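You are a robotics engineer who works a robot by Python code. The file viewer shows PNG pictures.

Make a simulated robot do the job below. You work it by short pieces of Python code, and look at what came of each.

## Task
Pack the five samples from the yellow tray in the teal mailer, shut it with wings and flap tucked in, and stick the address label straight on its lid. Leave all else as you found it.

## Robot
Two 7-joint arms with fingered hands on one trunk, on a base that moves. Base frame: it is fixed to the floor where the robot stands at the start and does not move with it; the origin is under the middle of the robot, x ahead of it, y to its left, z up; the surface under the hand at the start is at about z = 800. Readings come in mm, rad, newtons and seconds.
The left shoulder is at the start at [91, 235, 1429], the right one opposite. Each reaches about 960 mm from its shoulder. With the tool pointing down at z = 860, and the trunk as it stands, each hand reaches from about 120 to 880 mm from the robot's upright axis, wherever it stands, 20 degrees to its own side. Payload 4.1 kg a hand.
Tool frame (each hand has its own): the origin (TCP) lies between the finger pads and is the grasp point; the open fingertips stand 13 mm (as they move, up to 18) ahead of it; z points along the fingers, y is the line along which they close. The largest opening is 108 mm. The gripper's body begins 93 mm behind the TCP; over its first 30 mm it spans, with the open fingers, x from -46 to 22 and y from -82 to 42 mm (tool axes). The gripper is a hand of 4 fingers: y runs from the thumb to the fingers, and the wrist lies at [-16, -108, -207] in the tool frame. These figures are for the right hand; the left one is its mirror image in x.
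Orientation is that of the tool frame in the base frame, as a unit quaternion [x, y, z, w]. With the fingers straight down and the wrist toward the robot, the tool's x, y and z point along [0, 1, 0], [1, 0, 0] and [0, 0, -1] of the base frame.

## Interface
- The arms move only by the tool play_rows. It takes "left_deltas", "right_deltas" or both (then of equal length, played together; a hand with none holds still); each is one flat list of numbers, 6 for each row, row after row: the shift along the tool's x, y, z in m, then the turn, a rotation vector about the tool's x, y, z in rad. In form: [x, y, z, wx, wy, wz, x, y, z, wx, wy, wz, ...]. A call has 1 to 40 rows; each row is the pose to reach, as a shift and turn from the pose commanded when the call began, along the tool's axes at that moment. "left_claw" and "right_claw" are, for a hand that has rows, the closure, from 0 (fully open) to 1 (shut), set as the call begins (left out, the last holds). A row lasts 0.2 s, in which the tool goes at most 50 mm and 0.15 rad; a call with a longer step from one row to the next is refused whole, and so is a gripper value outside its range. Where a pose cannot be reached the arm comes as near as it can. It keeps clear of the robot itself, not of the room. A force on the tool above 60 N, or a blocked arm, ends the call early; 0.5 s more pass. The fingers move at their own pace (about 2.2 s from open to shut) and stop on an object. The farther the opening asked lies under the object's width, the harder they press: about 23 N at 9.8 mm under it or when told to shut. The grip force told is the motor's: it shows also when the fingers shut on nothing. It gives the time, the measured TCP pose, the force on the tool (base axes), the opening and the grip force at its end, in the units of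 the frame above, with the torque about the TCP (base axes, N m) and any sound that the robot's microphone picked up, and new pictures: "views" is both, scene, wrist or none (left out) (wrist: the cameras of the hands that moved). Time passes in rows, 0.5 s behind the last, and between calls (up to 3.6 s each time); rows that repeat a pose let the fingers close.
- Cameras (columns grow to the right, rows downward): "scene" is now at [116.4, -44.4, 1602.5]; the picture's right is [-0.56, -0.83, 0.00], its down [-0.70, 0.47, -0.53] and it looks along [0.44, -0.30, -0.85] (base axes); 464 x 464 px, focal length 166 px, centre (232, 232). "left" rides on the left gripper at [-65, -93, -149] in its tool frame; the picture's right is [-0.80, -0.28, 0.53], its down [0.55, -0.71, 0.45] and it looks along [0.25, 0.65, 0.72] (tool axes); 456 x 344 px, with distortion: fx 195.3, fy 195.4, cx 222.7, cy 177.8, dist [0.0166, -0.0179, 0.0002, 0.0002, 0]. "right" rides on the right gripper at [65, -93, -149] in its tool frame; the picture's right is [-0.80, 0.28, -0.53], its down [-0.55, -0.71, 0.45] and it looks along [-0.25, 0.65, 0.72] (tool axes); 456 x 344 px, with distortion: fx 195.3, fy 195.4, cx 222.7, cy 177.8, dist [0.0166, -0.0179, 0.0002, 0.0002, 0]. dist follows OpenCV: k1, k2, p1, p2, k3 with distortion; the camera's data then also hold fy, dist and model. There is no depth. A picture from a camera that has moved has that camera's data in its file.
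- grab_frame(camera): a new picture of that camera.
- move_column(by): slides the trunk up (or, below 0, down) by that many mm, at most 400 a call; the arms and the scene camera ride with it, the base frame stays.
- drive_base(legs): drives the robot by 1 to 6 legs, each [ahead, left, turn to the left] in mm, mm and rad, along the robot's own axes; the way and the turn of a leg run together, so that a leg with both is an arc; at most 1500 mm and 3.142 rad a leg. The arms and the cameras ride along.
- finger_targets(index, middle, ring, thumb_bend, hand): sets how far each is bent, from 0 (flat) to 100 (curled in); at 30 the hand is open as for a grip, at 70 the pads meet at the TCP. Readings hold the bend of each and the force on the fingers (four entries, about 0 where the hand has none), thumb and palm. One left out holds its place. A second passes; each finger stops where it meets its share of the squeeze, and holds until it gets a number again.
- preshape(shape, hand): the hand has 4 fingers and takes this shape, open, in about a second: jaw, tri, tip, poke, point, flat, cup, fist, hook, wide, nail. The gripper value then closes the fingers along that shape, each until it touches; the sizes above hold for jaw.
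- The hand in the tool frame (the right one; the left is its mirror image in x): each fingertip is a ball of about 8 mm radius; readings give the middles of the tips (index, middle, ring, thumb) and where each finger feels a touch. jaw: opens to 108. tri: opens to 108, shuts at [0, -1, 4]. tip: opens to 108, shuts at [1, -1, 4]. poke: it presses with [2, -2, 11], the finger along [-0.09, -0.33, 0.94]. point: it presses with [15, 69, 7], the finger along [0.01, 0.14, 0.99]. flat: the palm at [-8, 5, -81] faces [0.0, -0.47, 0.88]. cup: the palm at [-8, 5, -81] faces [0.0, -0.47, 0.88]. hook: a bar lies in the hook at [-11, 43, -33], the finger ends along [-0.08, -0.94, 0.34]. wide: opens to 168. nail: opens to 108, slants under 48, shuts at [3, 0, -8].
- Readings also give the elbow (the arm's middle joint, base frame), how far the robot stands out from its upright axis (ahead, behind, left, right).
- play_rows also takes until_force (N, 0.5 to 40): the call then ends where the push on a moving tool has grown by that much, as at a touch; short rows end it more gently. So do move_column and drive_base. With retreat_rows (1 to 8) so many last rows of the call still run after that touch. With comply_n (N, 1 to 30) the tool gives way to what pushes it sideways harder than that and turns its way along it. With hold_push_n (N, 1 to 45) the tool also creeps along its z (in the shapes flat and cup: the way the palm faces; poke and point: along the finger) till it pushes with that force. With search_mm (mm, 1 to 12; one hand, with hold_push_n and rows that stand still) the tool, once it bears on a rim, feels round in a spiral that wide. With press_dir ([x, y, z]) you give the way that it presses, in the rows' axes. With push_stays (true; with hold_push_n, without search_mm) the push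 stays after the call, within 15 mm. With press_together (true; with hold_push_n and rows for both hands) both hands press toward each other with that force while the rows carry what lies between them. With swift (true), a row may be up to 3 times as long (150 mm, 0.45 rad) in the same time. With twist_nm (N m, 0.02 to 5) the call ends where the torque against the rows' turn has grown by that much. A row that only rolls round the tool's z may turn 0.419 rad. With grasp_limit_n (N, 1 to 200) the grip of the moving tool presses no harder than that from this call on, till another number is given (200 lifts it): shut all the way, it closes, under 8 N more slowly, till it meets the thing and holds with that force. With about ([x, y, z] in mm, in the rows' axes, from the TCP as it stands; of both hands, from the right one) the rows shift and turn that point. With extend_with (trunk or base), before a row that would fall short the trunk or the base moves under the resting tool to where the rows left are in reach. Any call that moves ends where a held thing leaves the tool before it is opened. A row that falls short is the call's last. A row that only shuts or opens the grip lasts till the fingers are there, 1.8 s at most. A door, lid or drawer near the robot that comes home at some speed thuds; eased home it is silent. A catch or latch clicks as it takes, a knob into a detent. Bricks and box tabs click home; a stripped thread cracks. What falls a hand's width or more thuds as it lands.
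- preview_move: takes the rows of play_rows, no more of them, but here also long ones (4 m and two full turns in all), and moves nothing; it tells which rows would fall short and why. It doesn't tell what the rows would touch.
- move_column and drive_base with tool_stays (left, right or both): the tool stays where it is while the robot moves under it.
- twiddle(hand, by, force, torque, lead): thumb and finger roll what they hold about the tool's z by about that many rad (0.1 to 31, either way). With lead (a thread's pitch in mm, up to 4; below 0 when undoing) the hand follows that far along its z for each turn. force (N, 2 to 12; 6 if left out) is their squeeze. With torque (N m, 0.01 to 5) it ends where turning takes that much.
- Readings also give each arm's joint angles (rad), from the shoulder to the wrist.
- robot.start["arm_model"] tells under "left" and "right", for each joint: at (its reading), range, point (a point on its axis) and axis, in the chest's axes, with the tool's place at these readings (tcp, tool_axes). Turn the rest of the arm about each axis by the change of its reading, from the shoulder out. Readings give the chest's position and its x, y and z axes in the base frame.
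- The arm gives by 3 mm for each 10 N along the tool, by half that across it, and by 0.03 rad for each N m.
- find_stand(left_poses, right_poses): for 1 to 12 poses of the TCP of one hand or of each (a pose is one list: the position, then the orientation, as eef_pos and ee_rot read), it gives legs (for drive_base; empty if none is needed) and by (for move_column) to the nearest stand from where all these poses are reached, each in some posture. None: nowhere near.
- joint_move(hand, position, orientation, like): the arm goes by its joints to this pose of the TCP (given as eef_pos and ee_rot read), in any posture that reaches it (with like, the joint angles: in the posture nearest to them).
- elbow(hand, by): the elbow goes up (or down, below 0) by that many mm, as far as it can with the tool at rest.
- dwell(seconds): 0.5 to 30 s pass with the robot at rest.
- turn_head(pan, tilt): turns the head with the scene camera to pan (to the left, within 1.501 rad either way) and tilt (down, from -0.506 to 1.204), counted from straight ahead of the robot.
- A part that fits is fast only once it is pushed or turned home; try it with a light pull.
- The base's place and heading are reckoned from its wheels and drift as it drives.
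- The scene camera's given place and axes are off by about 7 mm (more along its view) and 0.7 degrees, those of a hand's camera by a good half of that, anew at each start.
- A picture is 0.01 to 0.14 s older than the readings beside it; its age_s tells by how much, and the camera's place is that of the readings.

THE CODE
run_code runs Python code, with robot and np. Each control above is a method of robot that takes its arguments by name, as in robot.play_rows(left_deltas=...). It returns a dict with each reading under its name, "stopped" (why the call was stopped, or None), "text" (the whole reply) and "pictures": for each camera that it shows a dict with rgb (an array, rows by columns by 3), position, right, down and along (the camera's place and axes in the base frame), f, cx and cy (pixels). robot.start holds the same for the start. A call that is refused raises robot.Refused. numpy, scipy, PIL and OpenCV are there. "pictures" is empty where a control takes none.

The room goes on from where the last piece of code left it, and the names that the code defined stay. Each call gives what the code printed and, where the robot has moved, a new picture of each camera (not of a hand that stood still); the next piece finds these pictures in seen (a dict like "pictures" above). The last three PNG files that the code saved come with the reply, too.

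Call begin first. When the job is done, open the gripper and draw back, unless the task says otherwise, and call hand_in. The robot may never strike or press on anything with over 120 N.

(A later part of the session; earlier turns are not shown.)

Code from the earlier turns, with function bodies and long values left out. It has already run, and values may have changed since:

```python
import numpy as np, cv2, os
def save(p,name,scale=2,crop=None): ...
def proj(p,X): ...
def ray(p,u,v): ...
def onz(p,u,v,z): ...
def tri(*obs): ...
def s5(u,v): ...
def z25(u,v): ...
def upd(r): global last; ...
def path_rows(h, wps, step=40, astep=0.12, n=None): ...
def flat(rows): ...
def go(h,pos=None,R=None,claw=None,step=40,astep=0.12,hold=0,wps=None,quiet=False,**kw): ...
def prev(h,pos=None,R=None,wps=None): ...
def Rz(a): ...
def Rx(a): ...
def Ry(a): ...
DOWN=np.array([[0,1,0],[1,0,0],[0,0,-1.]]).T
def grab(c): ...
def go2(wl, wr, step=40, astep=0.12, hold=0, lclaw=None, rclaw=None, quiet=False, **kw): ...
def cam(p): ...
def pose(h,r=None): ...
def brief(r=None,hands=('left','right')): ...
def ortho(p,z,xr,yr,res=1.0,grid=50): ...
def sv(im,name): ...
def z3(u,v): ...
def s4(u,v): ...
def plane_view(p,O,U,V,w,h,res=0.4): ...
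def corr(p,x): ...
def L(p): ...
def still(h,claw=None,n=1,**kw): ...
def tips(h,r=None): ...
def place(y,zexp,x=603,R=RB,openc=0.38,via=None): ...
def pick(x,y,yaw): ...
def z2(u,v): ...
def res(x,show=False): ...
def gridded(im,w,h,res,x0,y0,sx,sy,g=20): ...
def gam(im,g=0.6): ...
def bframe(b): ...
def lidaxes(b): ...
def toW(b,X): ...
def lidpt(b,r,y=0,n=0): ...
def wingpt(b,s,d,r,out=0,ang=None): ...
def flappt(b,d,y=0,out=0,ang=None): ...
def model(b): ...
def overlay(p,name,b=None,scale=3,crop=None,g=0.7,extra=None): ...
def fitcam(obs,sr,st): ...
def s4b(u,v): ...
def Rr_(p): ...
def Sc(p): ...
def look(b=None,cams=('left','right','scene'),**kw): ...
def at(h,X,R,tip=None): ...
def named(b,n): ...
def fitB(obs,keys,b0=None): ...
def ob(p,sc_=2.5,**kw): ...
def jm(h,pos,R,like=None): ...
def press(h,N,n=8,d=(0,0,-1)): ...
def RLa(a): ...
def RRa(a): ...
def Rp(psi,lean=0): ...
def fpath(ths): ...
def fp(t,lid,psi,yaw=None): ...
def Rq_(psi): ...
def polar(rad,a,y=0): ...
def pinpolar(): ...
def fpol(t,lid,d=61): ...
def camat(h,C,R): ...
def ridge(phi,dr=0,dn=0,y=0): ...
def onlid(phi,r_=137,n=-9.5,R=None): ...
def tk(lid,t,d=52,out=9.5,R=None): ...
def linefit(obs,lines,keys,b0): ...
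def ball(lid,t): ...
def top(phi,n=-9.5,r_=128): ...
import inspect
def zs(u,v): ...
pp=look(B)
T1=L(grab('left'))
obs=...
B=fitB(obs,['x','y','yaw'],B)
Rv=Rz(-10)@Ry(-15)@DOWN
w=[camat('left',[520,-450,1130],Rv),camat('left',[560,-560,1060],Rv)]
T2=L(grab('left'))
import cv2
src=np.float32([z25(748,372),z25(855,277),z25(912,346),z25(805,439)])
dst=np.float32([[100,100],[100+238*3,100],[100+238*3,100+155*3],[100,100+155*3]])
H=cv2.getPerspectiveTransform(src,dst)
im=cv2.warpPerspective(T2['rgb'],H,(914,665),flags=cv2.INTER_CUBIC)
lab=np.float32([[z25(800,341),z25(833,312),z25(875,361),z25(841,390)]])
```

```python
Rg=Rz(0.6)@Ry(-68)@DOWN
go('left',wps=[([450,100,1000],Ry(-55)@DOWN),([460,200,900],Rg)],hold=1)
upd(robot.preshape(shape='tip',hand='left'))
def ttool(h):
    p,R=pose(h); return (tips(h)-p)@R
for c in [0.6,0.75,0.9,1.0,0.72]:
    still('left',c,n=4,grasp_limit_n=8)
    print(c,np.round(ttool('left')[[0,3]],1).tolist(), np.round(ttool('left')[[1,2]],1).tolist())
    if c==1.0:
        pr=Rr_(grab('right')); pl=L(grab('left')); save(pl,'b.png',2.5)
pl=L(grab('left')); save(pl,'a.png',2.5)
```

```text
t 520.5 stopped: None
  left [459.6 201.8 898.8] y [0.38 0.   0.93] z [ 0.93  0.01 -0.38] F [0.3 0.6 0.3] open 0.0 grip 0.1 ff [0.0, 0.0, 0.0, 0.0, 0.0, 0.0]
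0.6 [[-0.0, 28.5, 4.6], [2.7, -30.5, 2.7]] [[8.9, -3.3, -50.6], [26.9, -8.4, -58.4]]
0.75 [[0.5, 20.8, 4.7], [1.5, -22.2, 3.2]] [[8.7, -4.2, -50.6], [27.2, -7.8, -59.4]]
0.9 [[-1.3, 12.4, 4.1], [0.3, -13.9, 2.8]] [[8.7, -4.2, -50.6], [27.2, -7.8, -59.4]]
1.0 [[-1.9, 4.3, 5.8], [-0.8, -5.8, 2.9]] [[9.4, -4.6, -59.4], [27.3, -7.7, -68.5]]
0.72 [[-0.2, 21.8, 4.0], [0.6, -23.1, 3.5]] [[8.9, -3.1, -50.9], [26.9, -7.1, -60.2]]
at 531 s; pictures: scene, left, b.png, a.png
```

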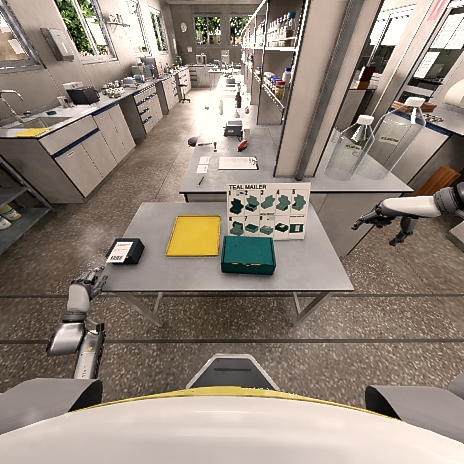

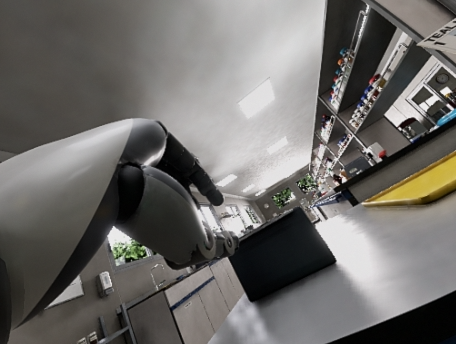

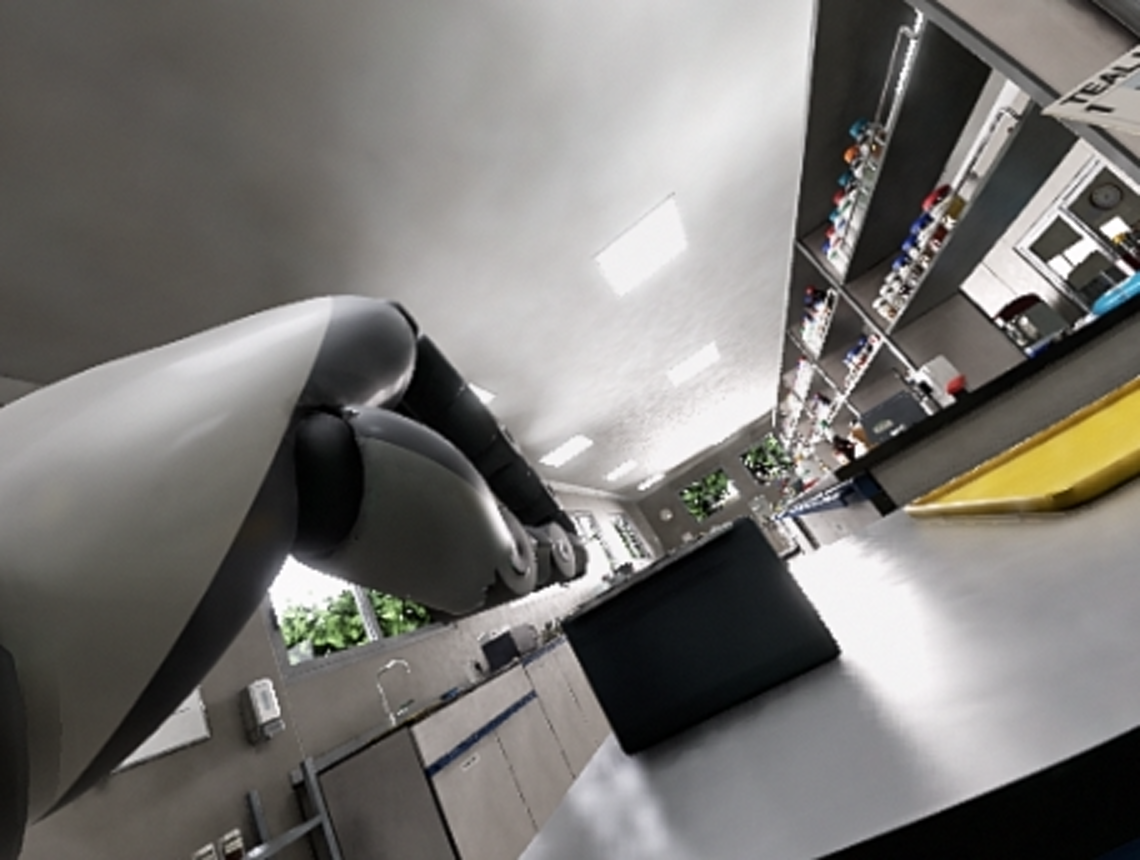

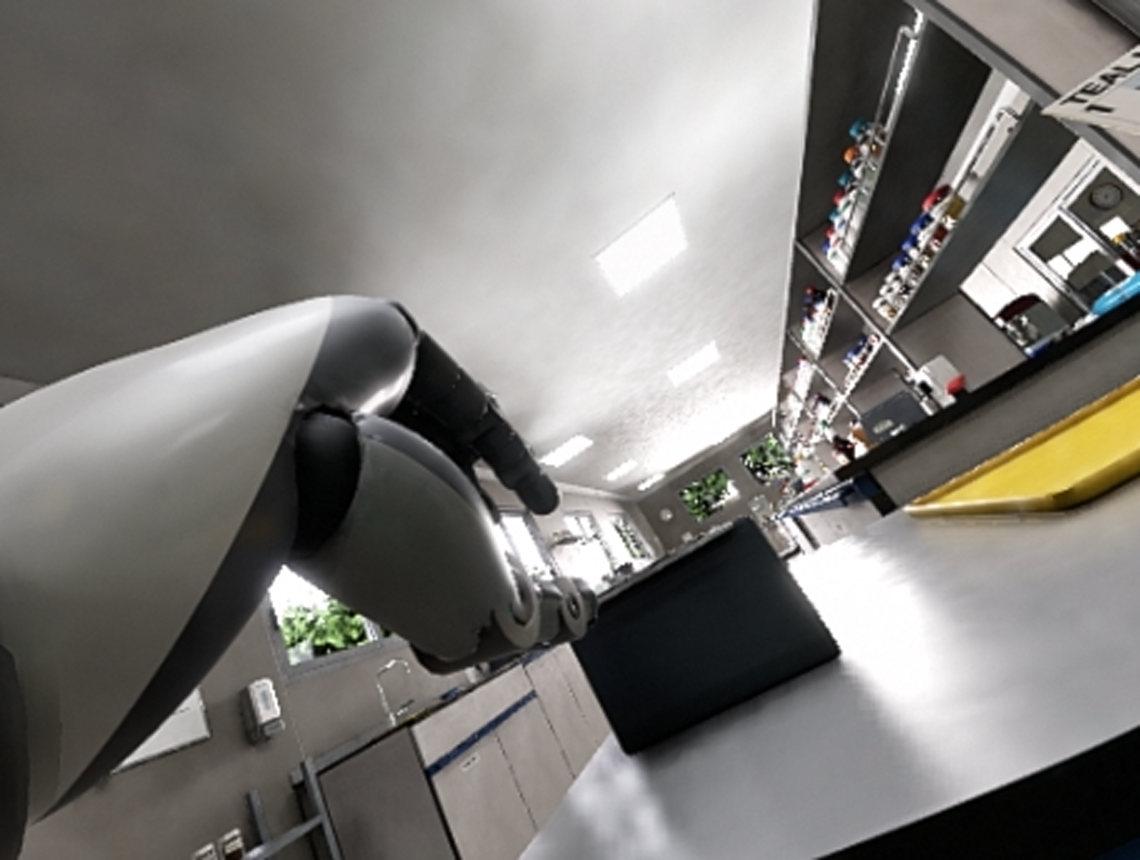

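```python
Rg=Rz(0.6)@Ry(-70)@DOWN
pin=np.array([-1,-0.7,4.])
G=np.array([537.5,200.7,876.2])
go('left',*at('left',G+[-40,0,0],Rg,pin),step=15,hold=2)
go('left',*at('left',G+[-25,0,0],Rg,pin),step=8,hold=2)
print(tips('left')[[0,3]])
pl=L(grab('left')); save(pl,'a.png',6,crop=(170,150,360,320))
ps=Sc(grab('scene')); save(ps,'b.png',10,crop=(80,225,160,305))
```

```text
t 532.0 stopped: None
  left [493.3 202.4 878.6] y [0.34 0.   0.94] z [ 0.94  0.01 -0.34] F [-0.1 -0.1  0.1] open 28.1 grip 0.1 ff [0.1, 0.1, 0.1, 0.0, 0.1, 0.0]
t 533.0 stopped: None
  left [510.1 202.1 877.5] y [0.34 0.   0.94] z [ 0.94  0.01 -0.34] F [ 0.8 -1.1  0.6] open 28.1 grip 0.2 ff [0.0, 0.0, 0.1, 0.1, 0.0, 0.1]
[[521.34  201.993 896.596]
 [505.428 202.678 854.605]]
at 533 s; pictures: scene, left, a.png, b.png
```

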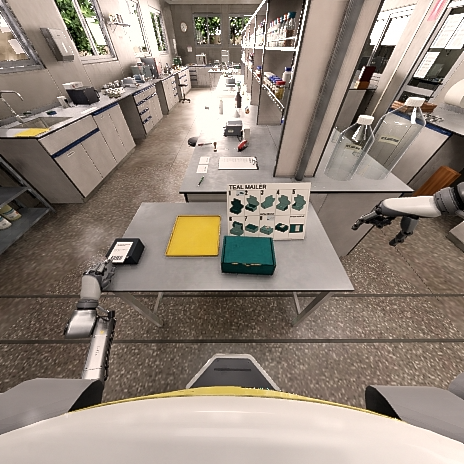

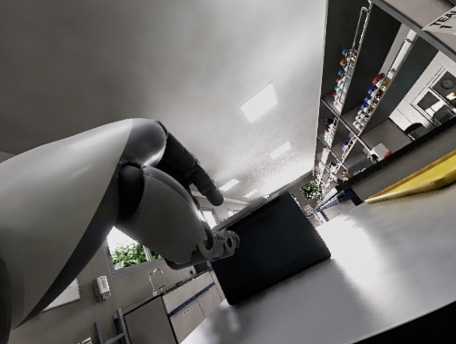

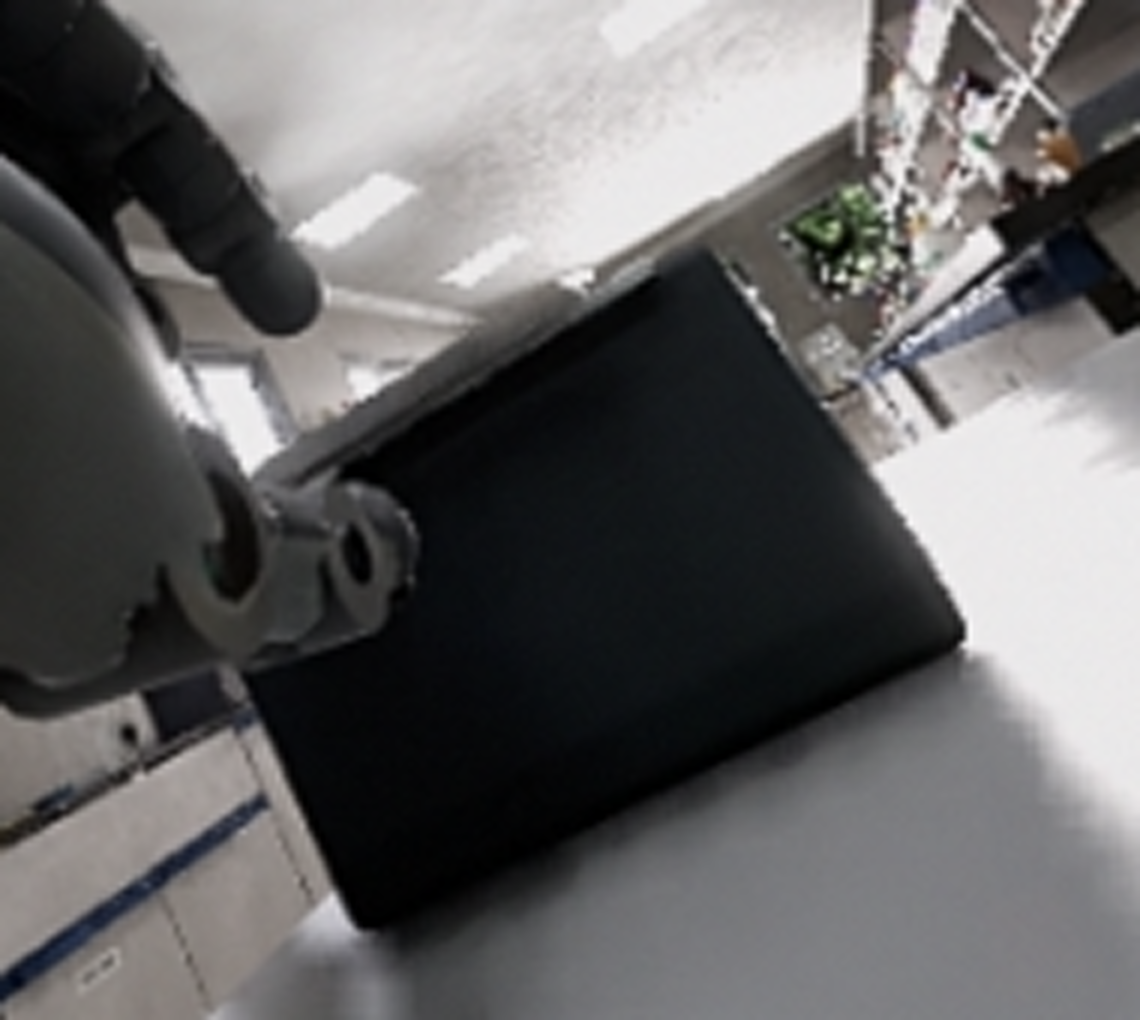

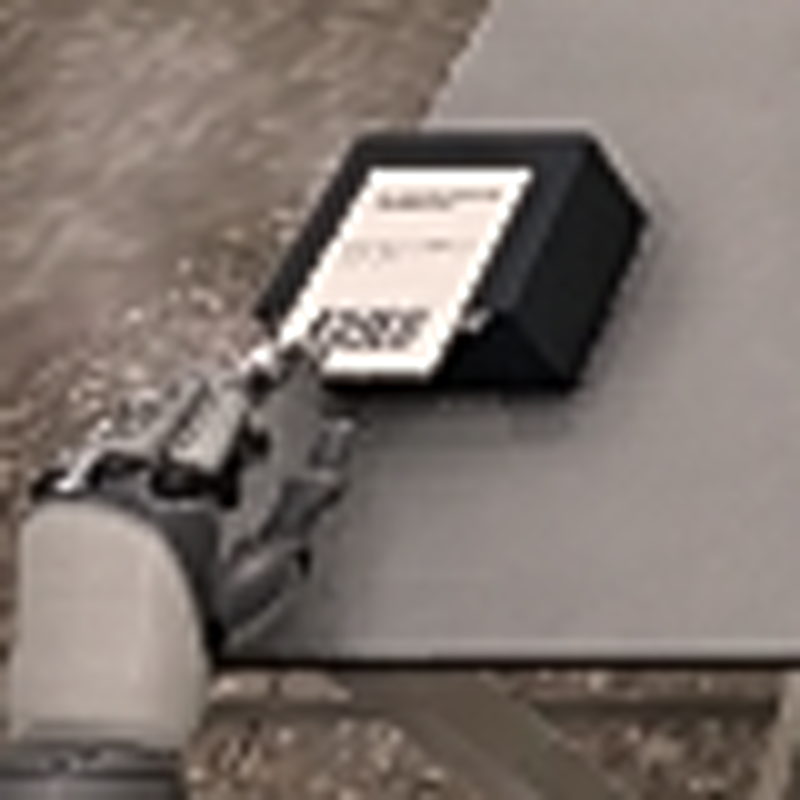

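```python
go('left',*at('left',G+[0,-0.5,0],Rg,pin),step=5,hold=2,until_force=4)
print(tips('left')[[0,3]])
still('left',0.87,n=3,grasp_limit_n=10)
print(tips('left')[[0,3]])
pl=L(grab('left')); save(pl,'a.png',6,crop=(170,150,360,320))
still('left',1.0,n=6,grasp_limit_n=10); brief(hands=('left',))
print(tips('left')[[0,3]], ttool('left')[[0,3]])
pl=L(grab('left')); save(pl,'b.png',6,crop=(170,150,360,320))
ps=Sc(grab('scene')); save(ps,'c.png',10,crop=(80,225,160,305))
```

```text
t 534.6 stopped: None
  left [533.  201.7 878.4] y [0.34 0.   0.94] z [ 0.94  0.01 -0.34] F [ 0.6  0.1 -0.3] open 28.1 grip 0.0 ff [0.0, 0.0, 0.1, 0.1, 0.0, 0.0]
[[544.132 201.584 897.591]
 [528.575 202.252 855.467]]
[[538.256 199.493 884.683]
 [530.675 200.826 870.608]]
t 537.3 stopped: stopped in row 4 (left hand): the held thing left the tool; the commanded pose is now the measured one
  left [532.9 201.6 878.5] y [0.34 0.   0.94] z [ 0.94  0.01 -0.34] F [-0.4 -0.6  0.4] open 7.4 grip 10.1 ff [5.9, 0.0, 0.0, 0.0, 5.6, 0.0]
   left_touch [[-2.1, 2.2, 4.7], None, None, [-1.9, 0.7, 0.1]]
[[538.4   199.457 883.856]
 [532.682 200.006 872.304]] [[-2.2  6.9  3.4]
 [-1.6 -5.9  1.9]]
at 537 s; pictures: scene, left, a.png, b.png, c.png
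```

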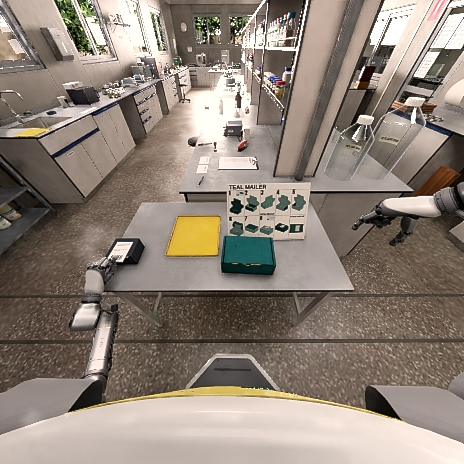

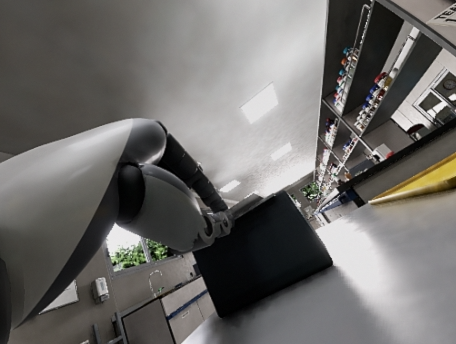

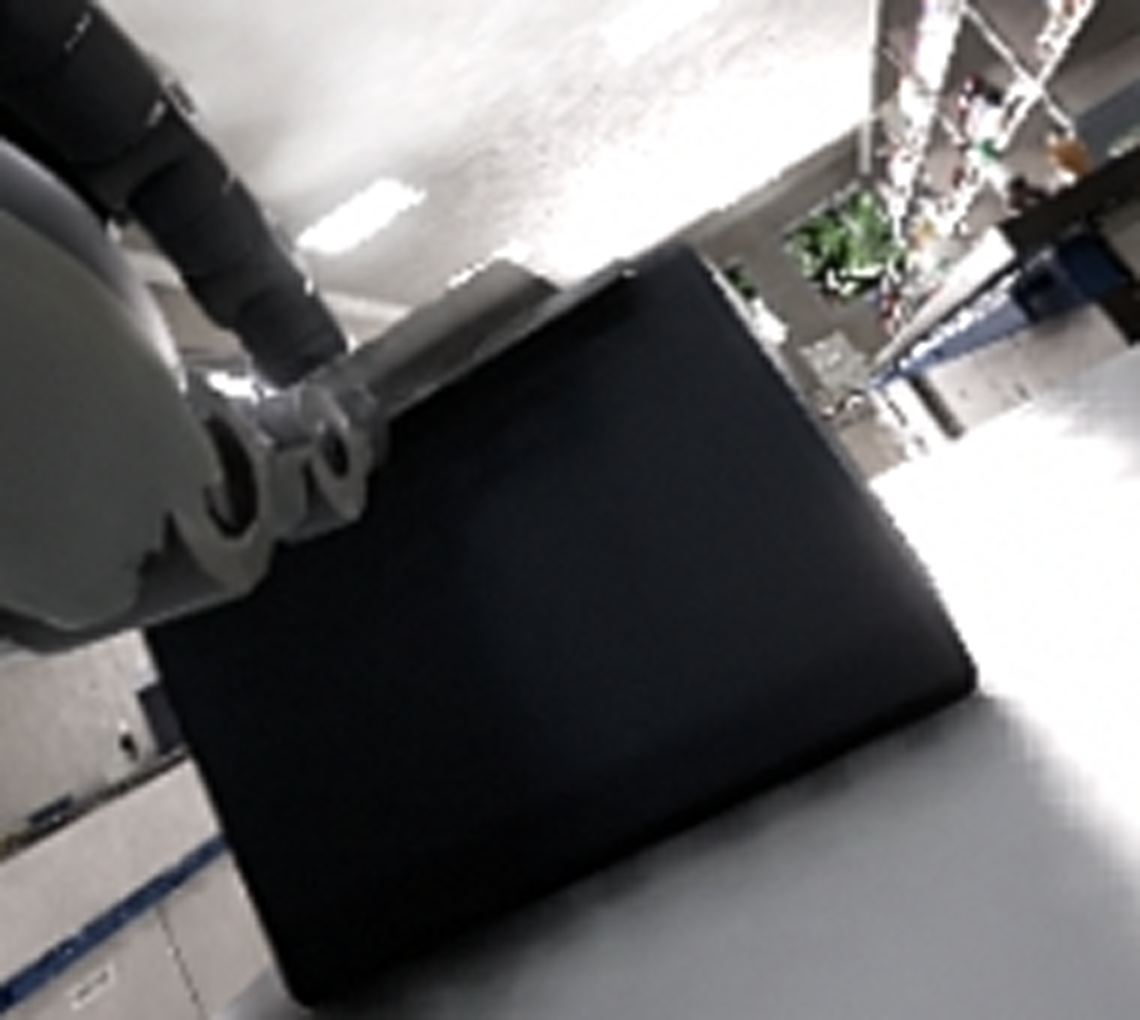

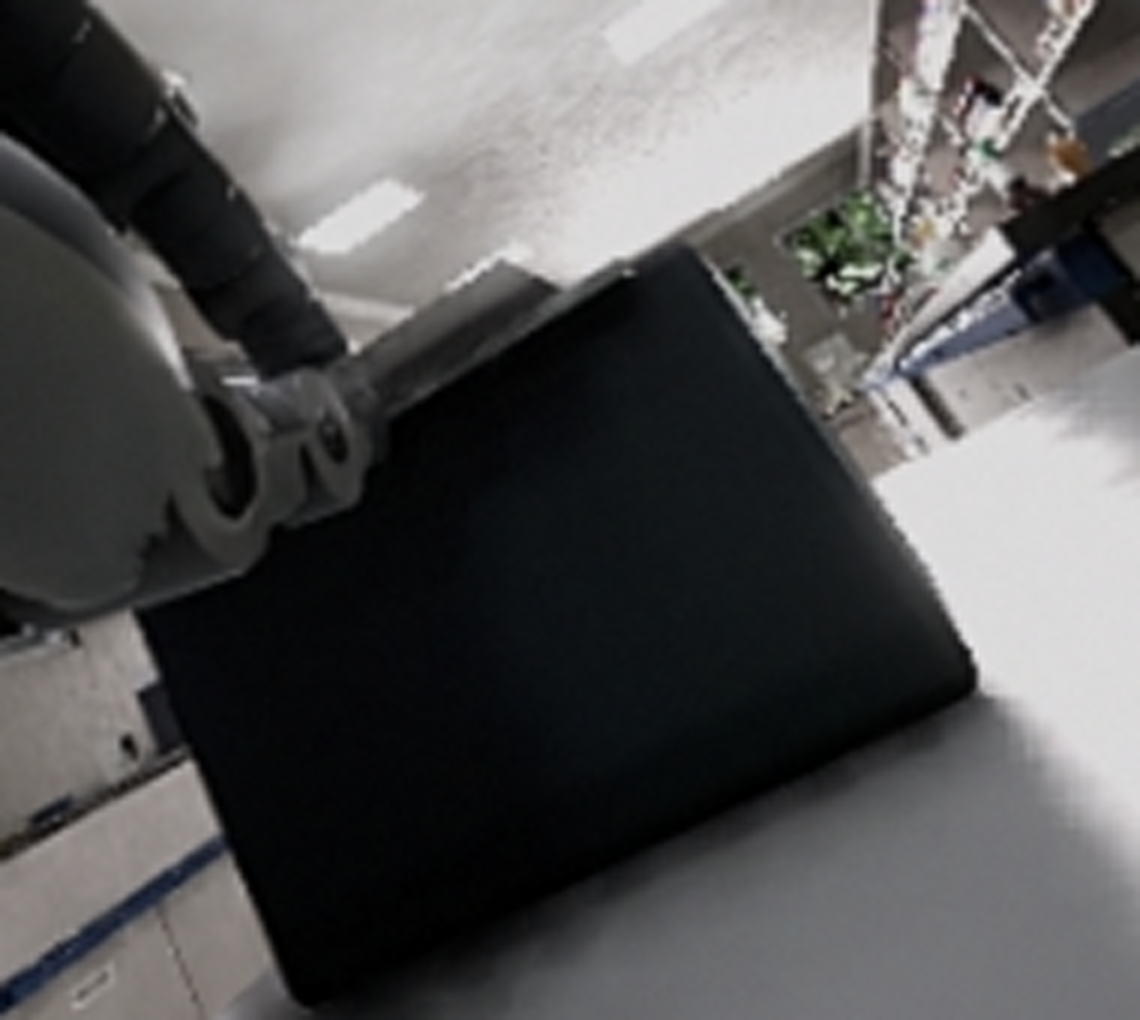

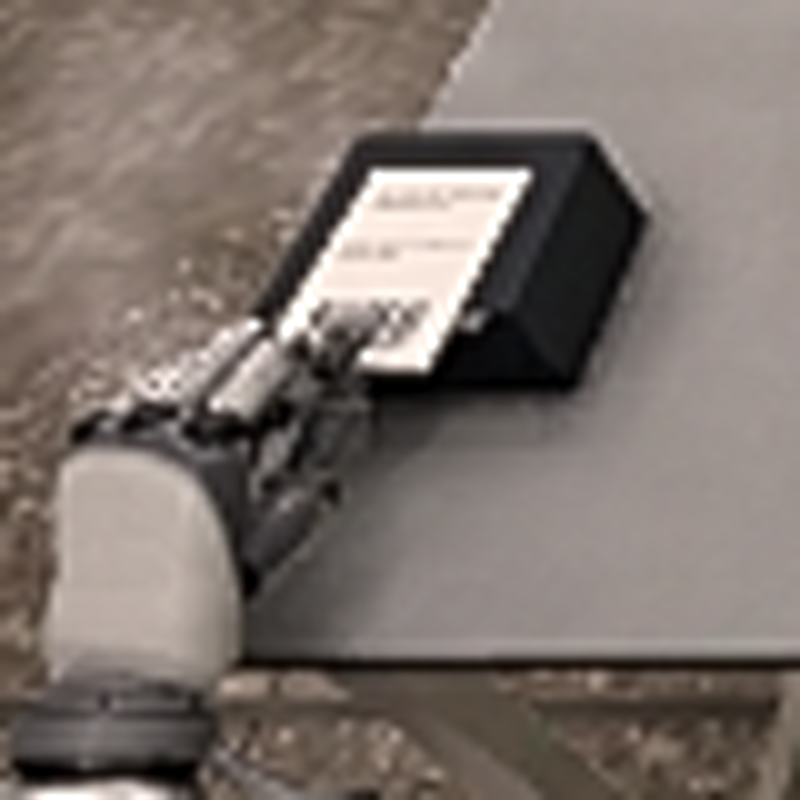

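```python
still('left',1.0,n=3,grasp_limit_n=12); brief(hands=('left',))
p,R=pose('left')
go('left',p+[-3,0,10],R,step=2.5,hold=1,until_force=4)
print(ttool('left')[[0,3]])
pl=L(grab('left')); save(pl,'b.png',6,crop=(170,150,360,320))
ps=Sc(grab('scene')); save(ps,'c.png',10,crop=(80,225,160,305))
```

```text
t 538.4 stopped: None
  left [533.  201.6 878.5] y [0.34 0.   0.94] z [ 0.94  0.01 -0.34] F [-0.3 -1.1  0.7] open 6.7 grip 12.1 ff [8.8, 0.0, 0.1, 0.0, 8.6, 0.0]
   left_touch [[-2.1, 2.5, 4.7], None, None, [-2.2, -0.4, -0.3]]
t 540.1 stopped: None
  left [530.2 200.5 886.8] y [0.34 0.   0.94] z [ 0.94  0.01 -0.34] F [-0.1 -0.6 -0.1] open 6.6 grip 12.1 ff [8.4, 0.0, 0.0, 0.1, 8.2, 0.0]
   left_touch [[-2.3, 2.5, 4.2], None, None, [-2.0, -0.3, -0.3]]
[[-2.   6.7  3.1]
 [-1.6 -5.9  1.9]]
at 540 s; pictures: scene, left, b.png, c.png
```

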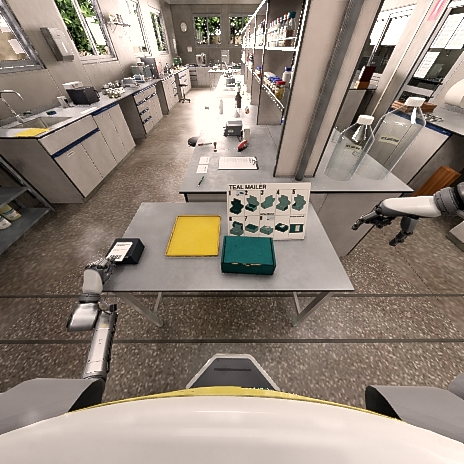

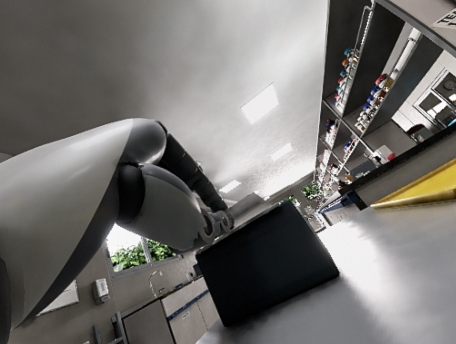

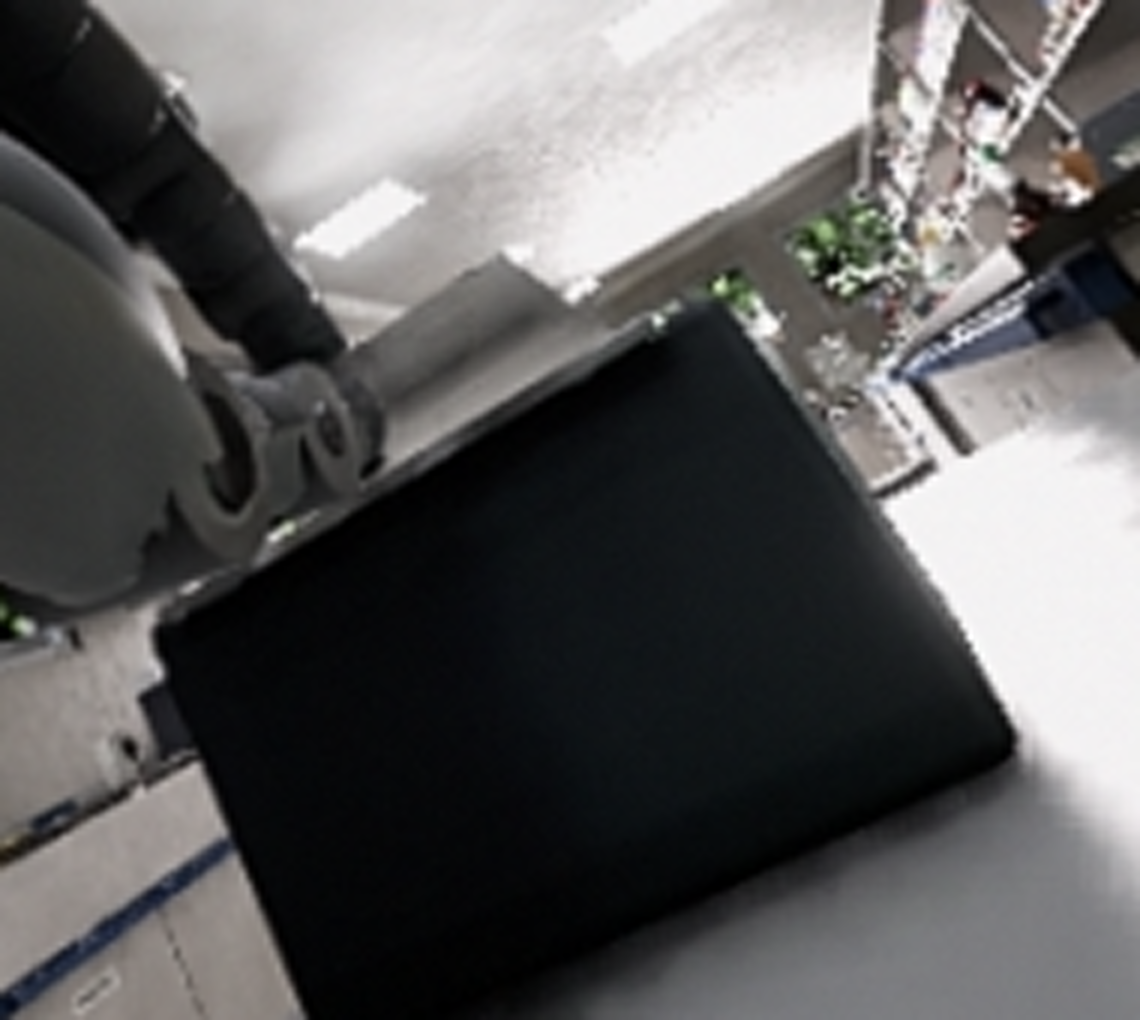

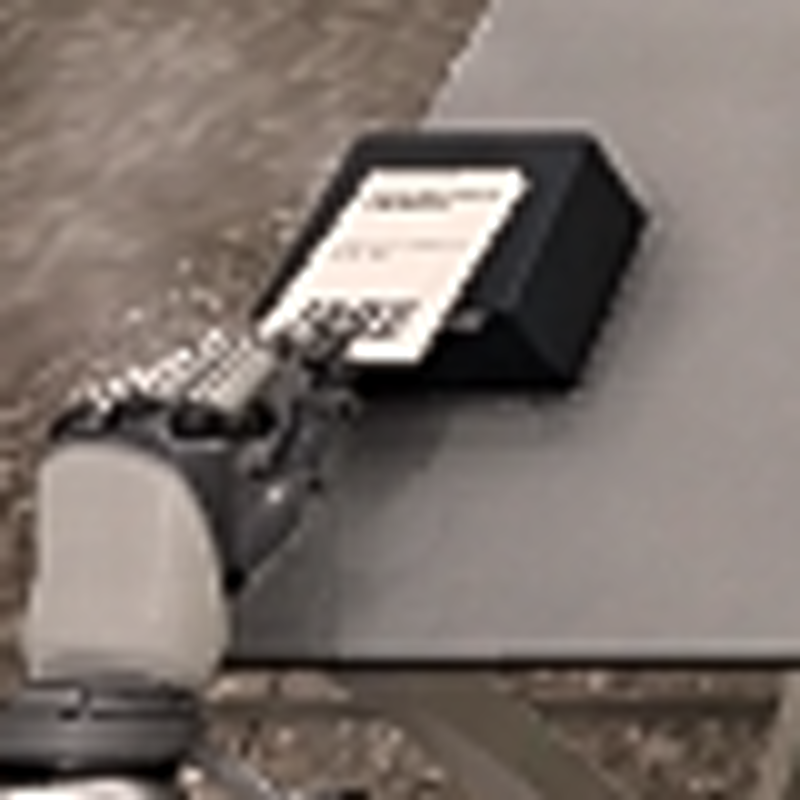

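```python
p,R=pose('left')
go('left',p+[0,0,30],R,step=4,hold=1,until_force=4)
pl=L(grab('left')); save(pl,'a.png',6,crop=(170,150,360,320))
go('left',p+[0,0,90],R,step=5,hold=2,until_force=4)
print(ttool('left')[[0,3]])
pl=L(grab('left')); save(pl,'b.png',6,crop=(170,150,360,320))
ps=Sc(grab('scene')); save(ps,'c.png',9,crop=(55,205,160,305))
```

```text
t 542.4 stopped: None
  left [530.2 200.2 917.9] y [0.34 0.   0.94] z [ 0.94  0.01 -0.34] F [-0.2 -0.5  0. ] open 6.1 grip 12.0 ff [8.5, 0.1, 0.0, 0.1, 8.6, 0.1]
   left_touch [[-2.2, 2.3, 2.6], None, None, [-2.1, 1.0, 2.0]]
t 545.7 stopped: None
  left [529.4 200.5 975.3] y [0.34 0.   0.94] z [ 0.94  0.01 -0.34] F [ 0.2 -0.   0. ] open 4.4 grip 12.3 ff [8.9, 0.1, 0.1, 0.1, 8.9, 0.1]
   left_touch [[-2.2, 1.2, 3.7], None, None, [-1.4, 1.0, 1.4]]
[[-1.7  5.6  3. ]
 [-2.3 -5.4  2. ]]
at 546 s; pictures: scene, left, a.png, b.png, c.png
```

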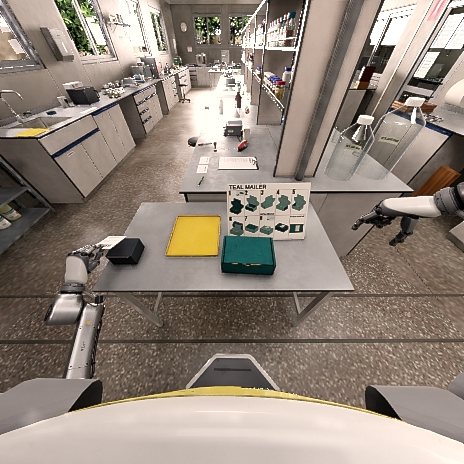

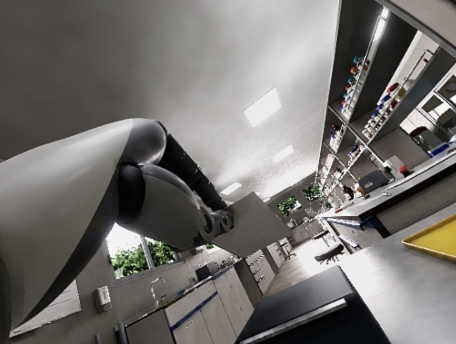

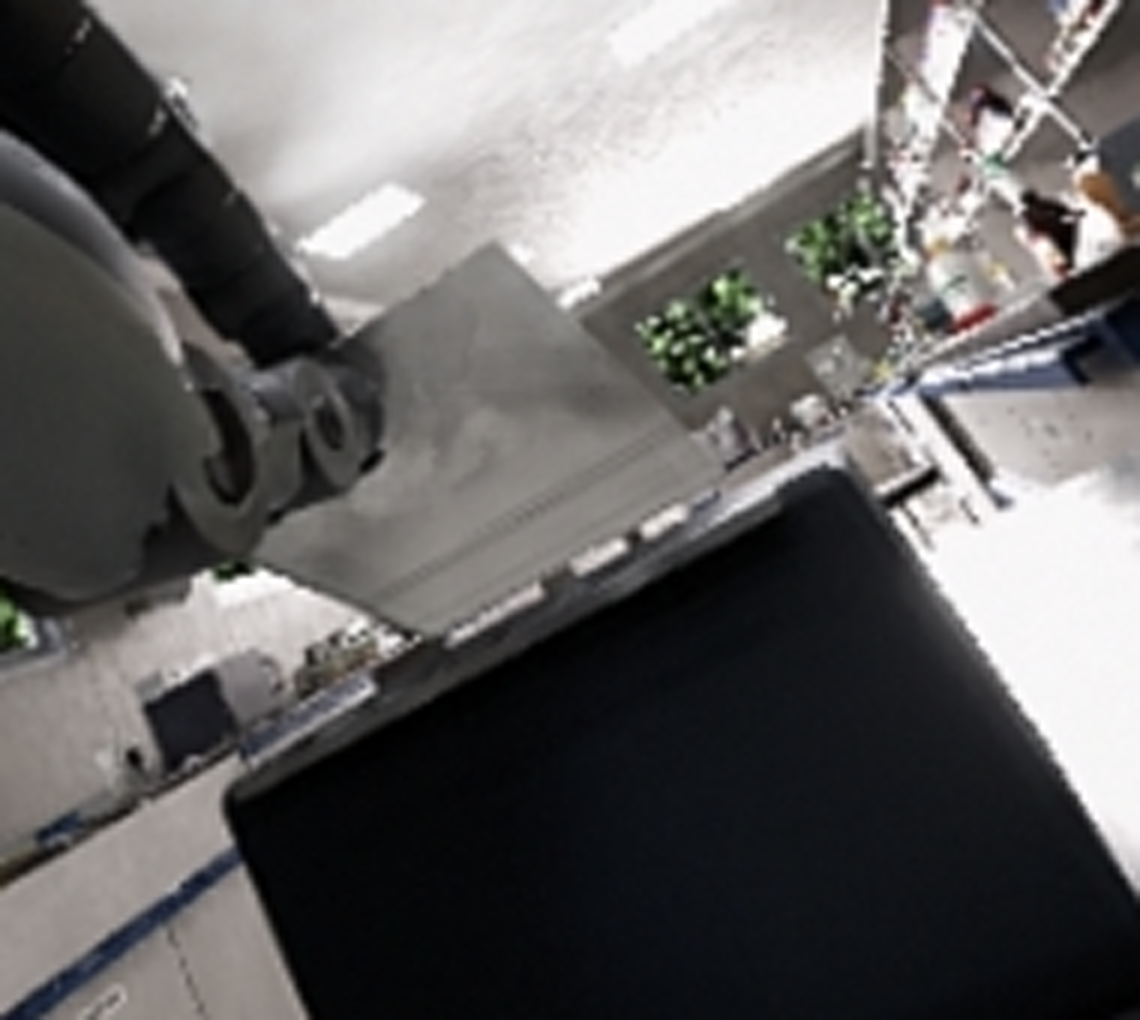

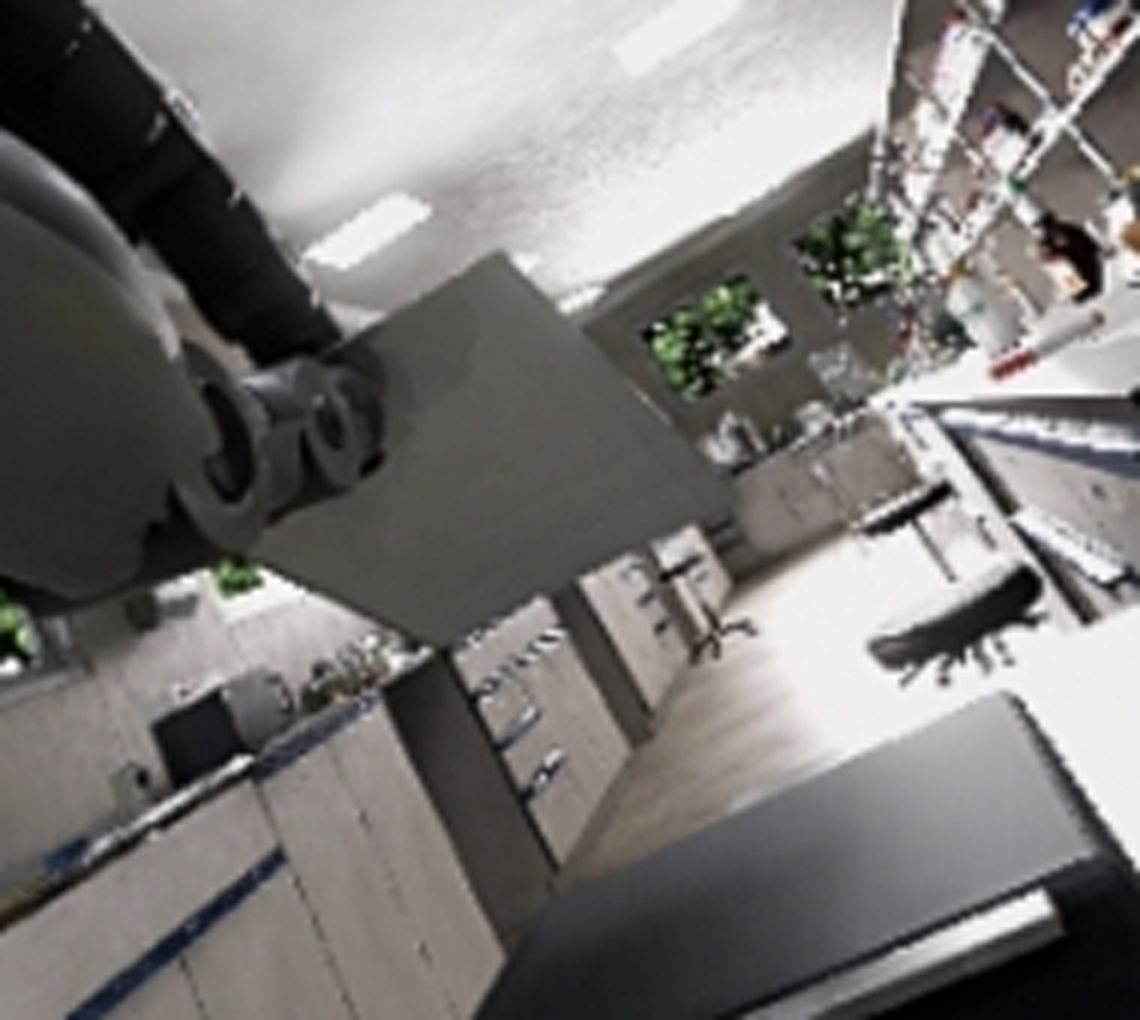

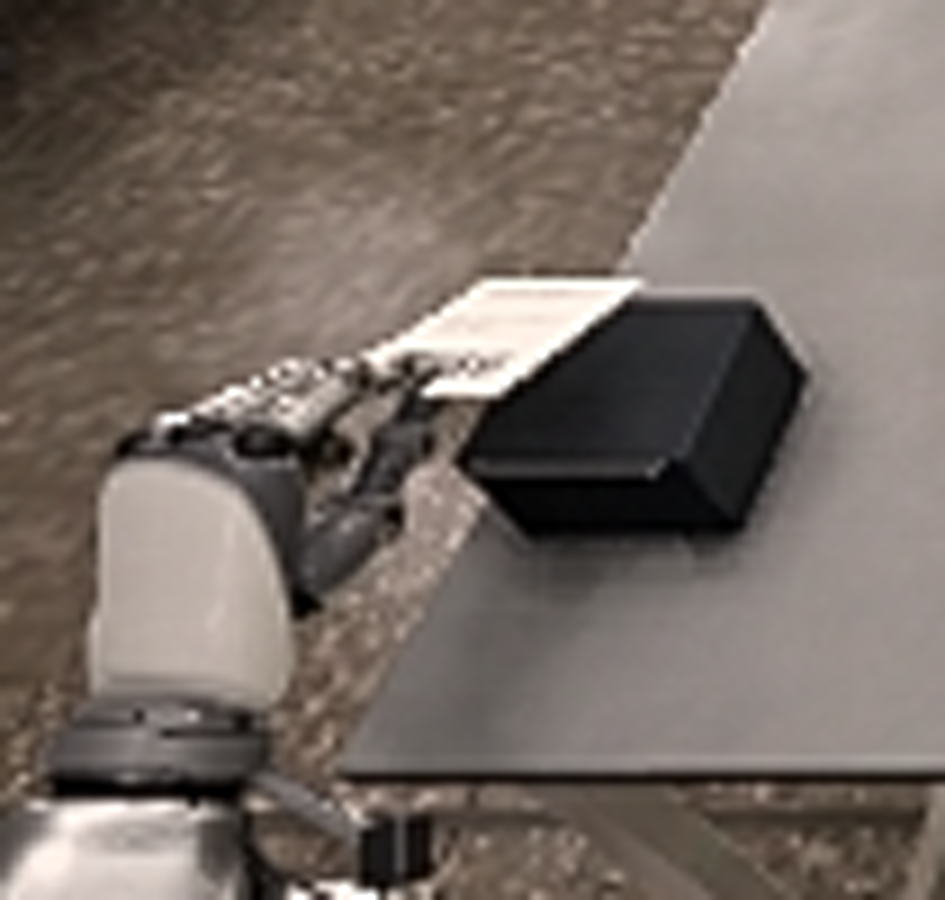

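```python
from scipy.optimize import least_squares
from scipy.spatial.transform import Rotation as Rot
def zc(u,v,s=6,o=(170,150)): return (o[0]+(u+0.5)/s-0.5,o[1]+(v+0.5)/s-0.5)
LL,LW=112.5,74.2
LC=dict(NR=[0,-LW/2,0],NL=[0,LW/2,0],FR=[LL,-LW/2,0],FL=[LL,LW/2,0])
def labpts(q):
    Rl=Rot.from_euler('ZYX',q[3:],degrees=True).as_matrix()
    return {k:q[:3]+Rl@np.array(v) for k,v in LC.items()}
def fitlab(obs,q0):
    def f(q):
        P=labpts(q); return np.concatenate([(np.ravel(proj(p,P[k]))[:2]-np.array(uv))*w for p,k,uv,w in obs])
    s=least_squares(f,q0); print(np.round(s.x,1),'res',np.round(s.fun,1)); return s.x
zs2=lambda u,v: zc(u,v,9,(55,205))
obs=[(pl,'NR',zc(499,250),1),(pl,'FR',zc(743,497),1),(pl,'FL',zc(440,648),1),(ps,'FL',zs2(480,279),.5),(ps,'FR',zs2(643,279),.5),(ps,'NR',zs2(502,398),.5)]
q=fitlab(obs,np.array([520,200,978,0,25,0.]))
p,R=pose('left'); print({k:np.round((v-p)@R,1) for k,v in labpts(q).items()})
go('left',wps=[([525,0,1010],R),([525,-420,1010],R)],step=20,hold=2)
print(ttool('left')[[0,3]])
```

```text
[523.7 199.5 979.7   1.4  23.9   2.2] res [ 0.   0.  -0.  -0.  -0.2 -0.   0.9  0.1  0.   0.3 -0.1 -0.2]
{'NR': array([-38. ,   1.1,  -6.5]), 'NL': array([36.1,  3.4, -7.2]), 'FR': array([-36.6,  -7.2, 105.7]), 'FL': array([ 37.5,  -4.9, 105. ])}
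t 555.9 stopped: None
  left [ 525.8 -419.5 1014.6] y [0.34 0.   0.94] z [ 0.94  0.01 -0.34] F [0.3 0.3 0.1] open 3.0 grip 11.5 ff [8.6, 0.0, 0.0, 0.0, 8.7, 0.1]
   left_touch [[-2.3, 0.9, 3.0], None, None, [-1.8, 0.6, 2.6]]
[[-1.7  5.6  3. ]
 [-2.3 -5.4  2. ]]
at 556 s; pictures: scene, left
```

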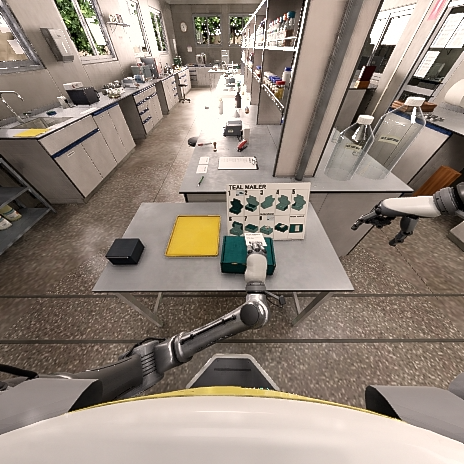

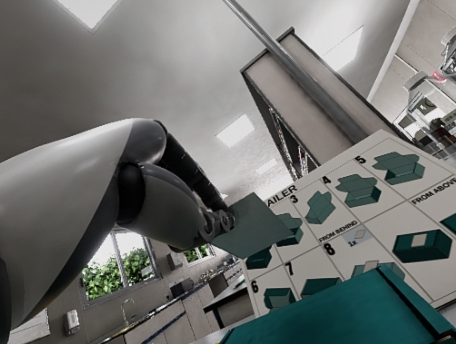

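```python
upd(robot.preshape(shape='poke',hand='right'))
Rp=Rz(80)@DOWN
tipR=np.array([2,2,4.])
w=[([600,-680,1080],Rz(65)@DOWN),([670,-560,980],Rp)]
r=prev('right',wps=w+[([640,-422,895],Rp),([550,-422,895],Rp)])
go('right',wps=w,hold=1)
p,R=pose('left')
go('left',[540,-421,965],R,step=10,hold=2)
pp=look(B)
```

```text
every row is in reach
right fingertips at the last pose, as now bent (base frame): [[340.0, -602.0, 891.0], [346.0, -614.0, 940.0], [358.0, -626.0, 950.0], [333.0, -603.0, 938.0]]
t 560.2 stopped: None
  right [ 671.4 -559.5  981.1] y [0.17 0.98 0.  ] z [ 0.  0. -1.] F [ 0.1 -0.4 -0.6] open 0.0 grip 0.0 ff [0.0, 0.1, 0.1, 0.1, 0.1, 0.1]
   left_touch [[-2.0, 0.4, 2.7], None, None, [-2.1, 0.5, 2.5]]
t 562.0 stopped: None
  left [ 538.3 -421.7  963.7] y [0.34 0.   0.94] z [ 0.94  0.01 -0.34] F [-0.6 -0.7  0.6] open 3.9 grip 11.8 ff [9.3, 0.0, 0.0, 0.0, 9.3, 0.0]
   left_touch [[-2.3, 1.3, 2.1], None, None, [-2.6, 0.2, 2.4]]
at 562 s; pictures: scene, right, left, a.png, b.png, c.png
```

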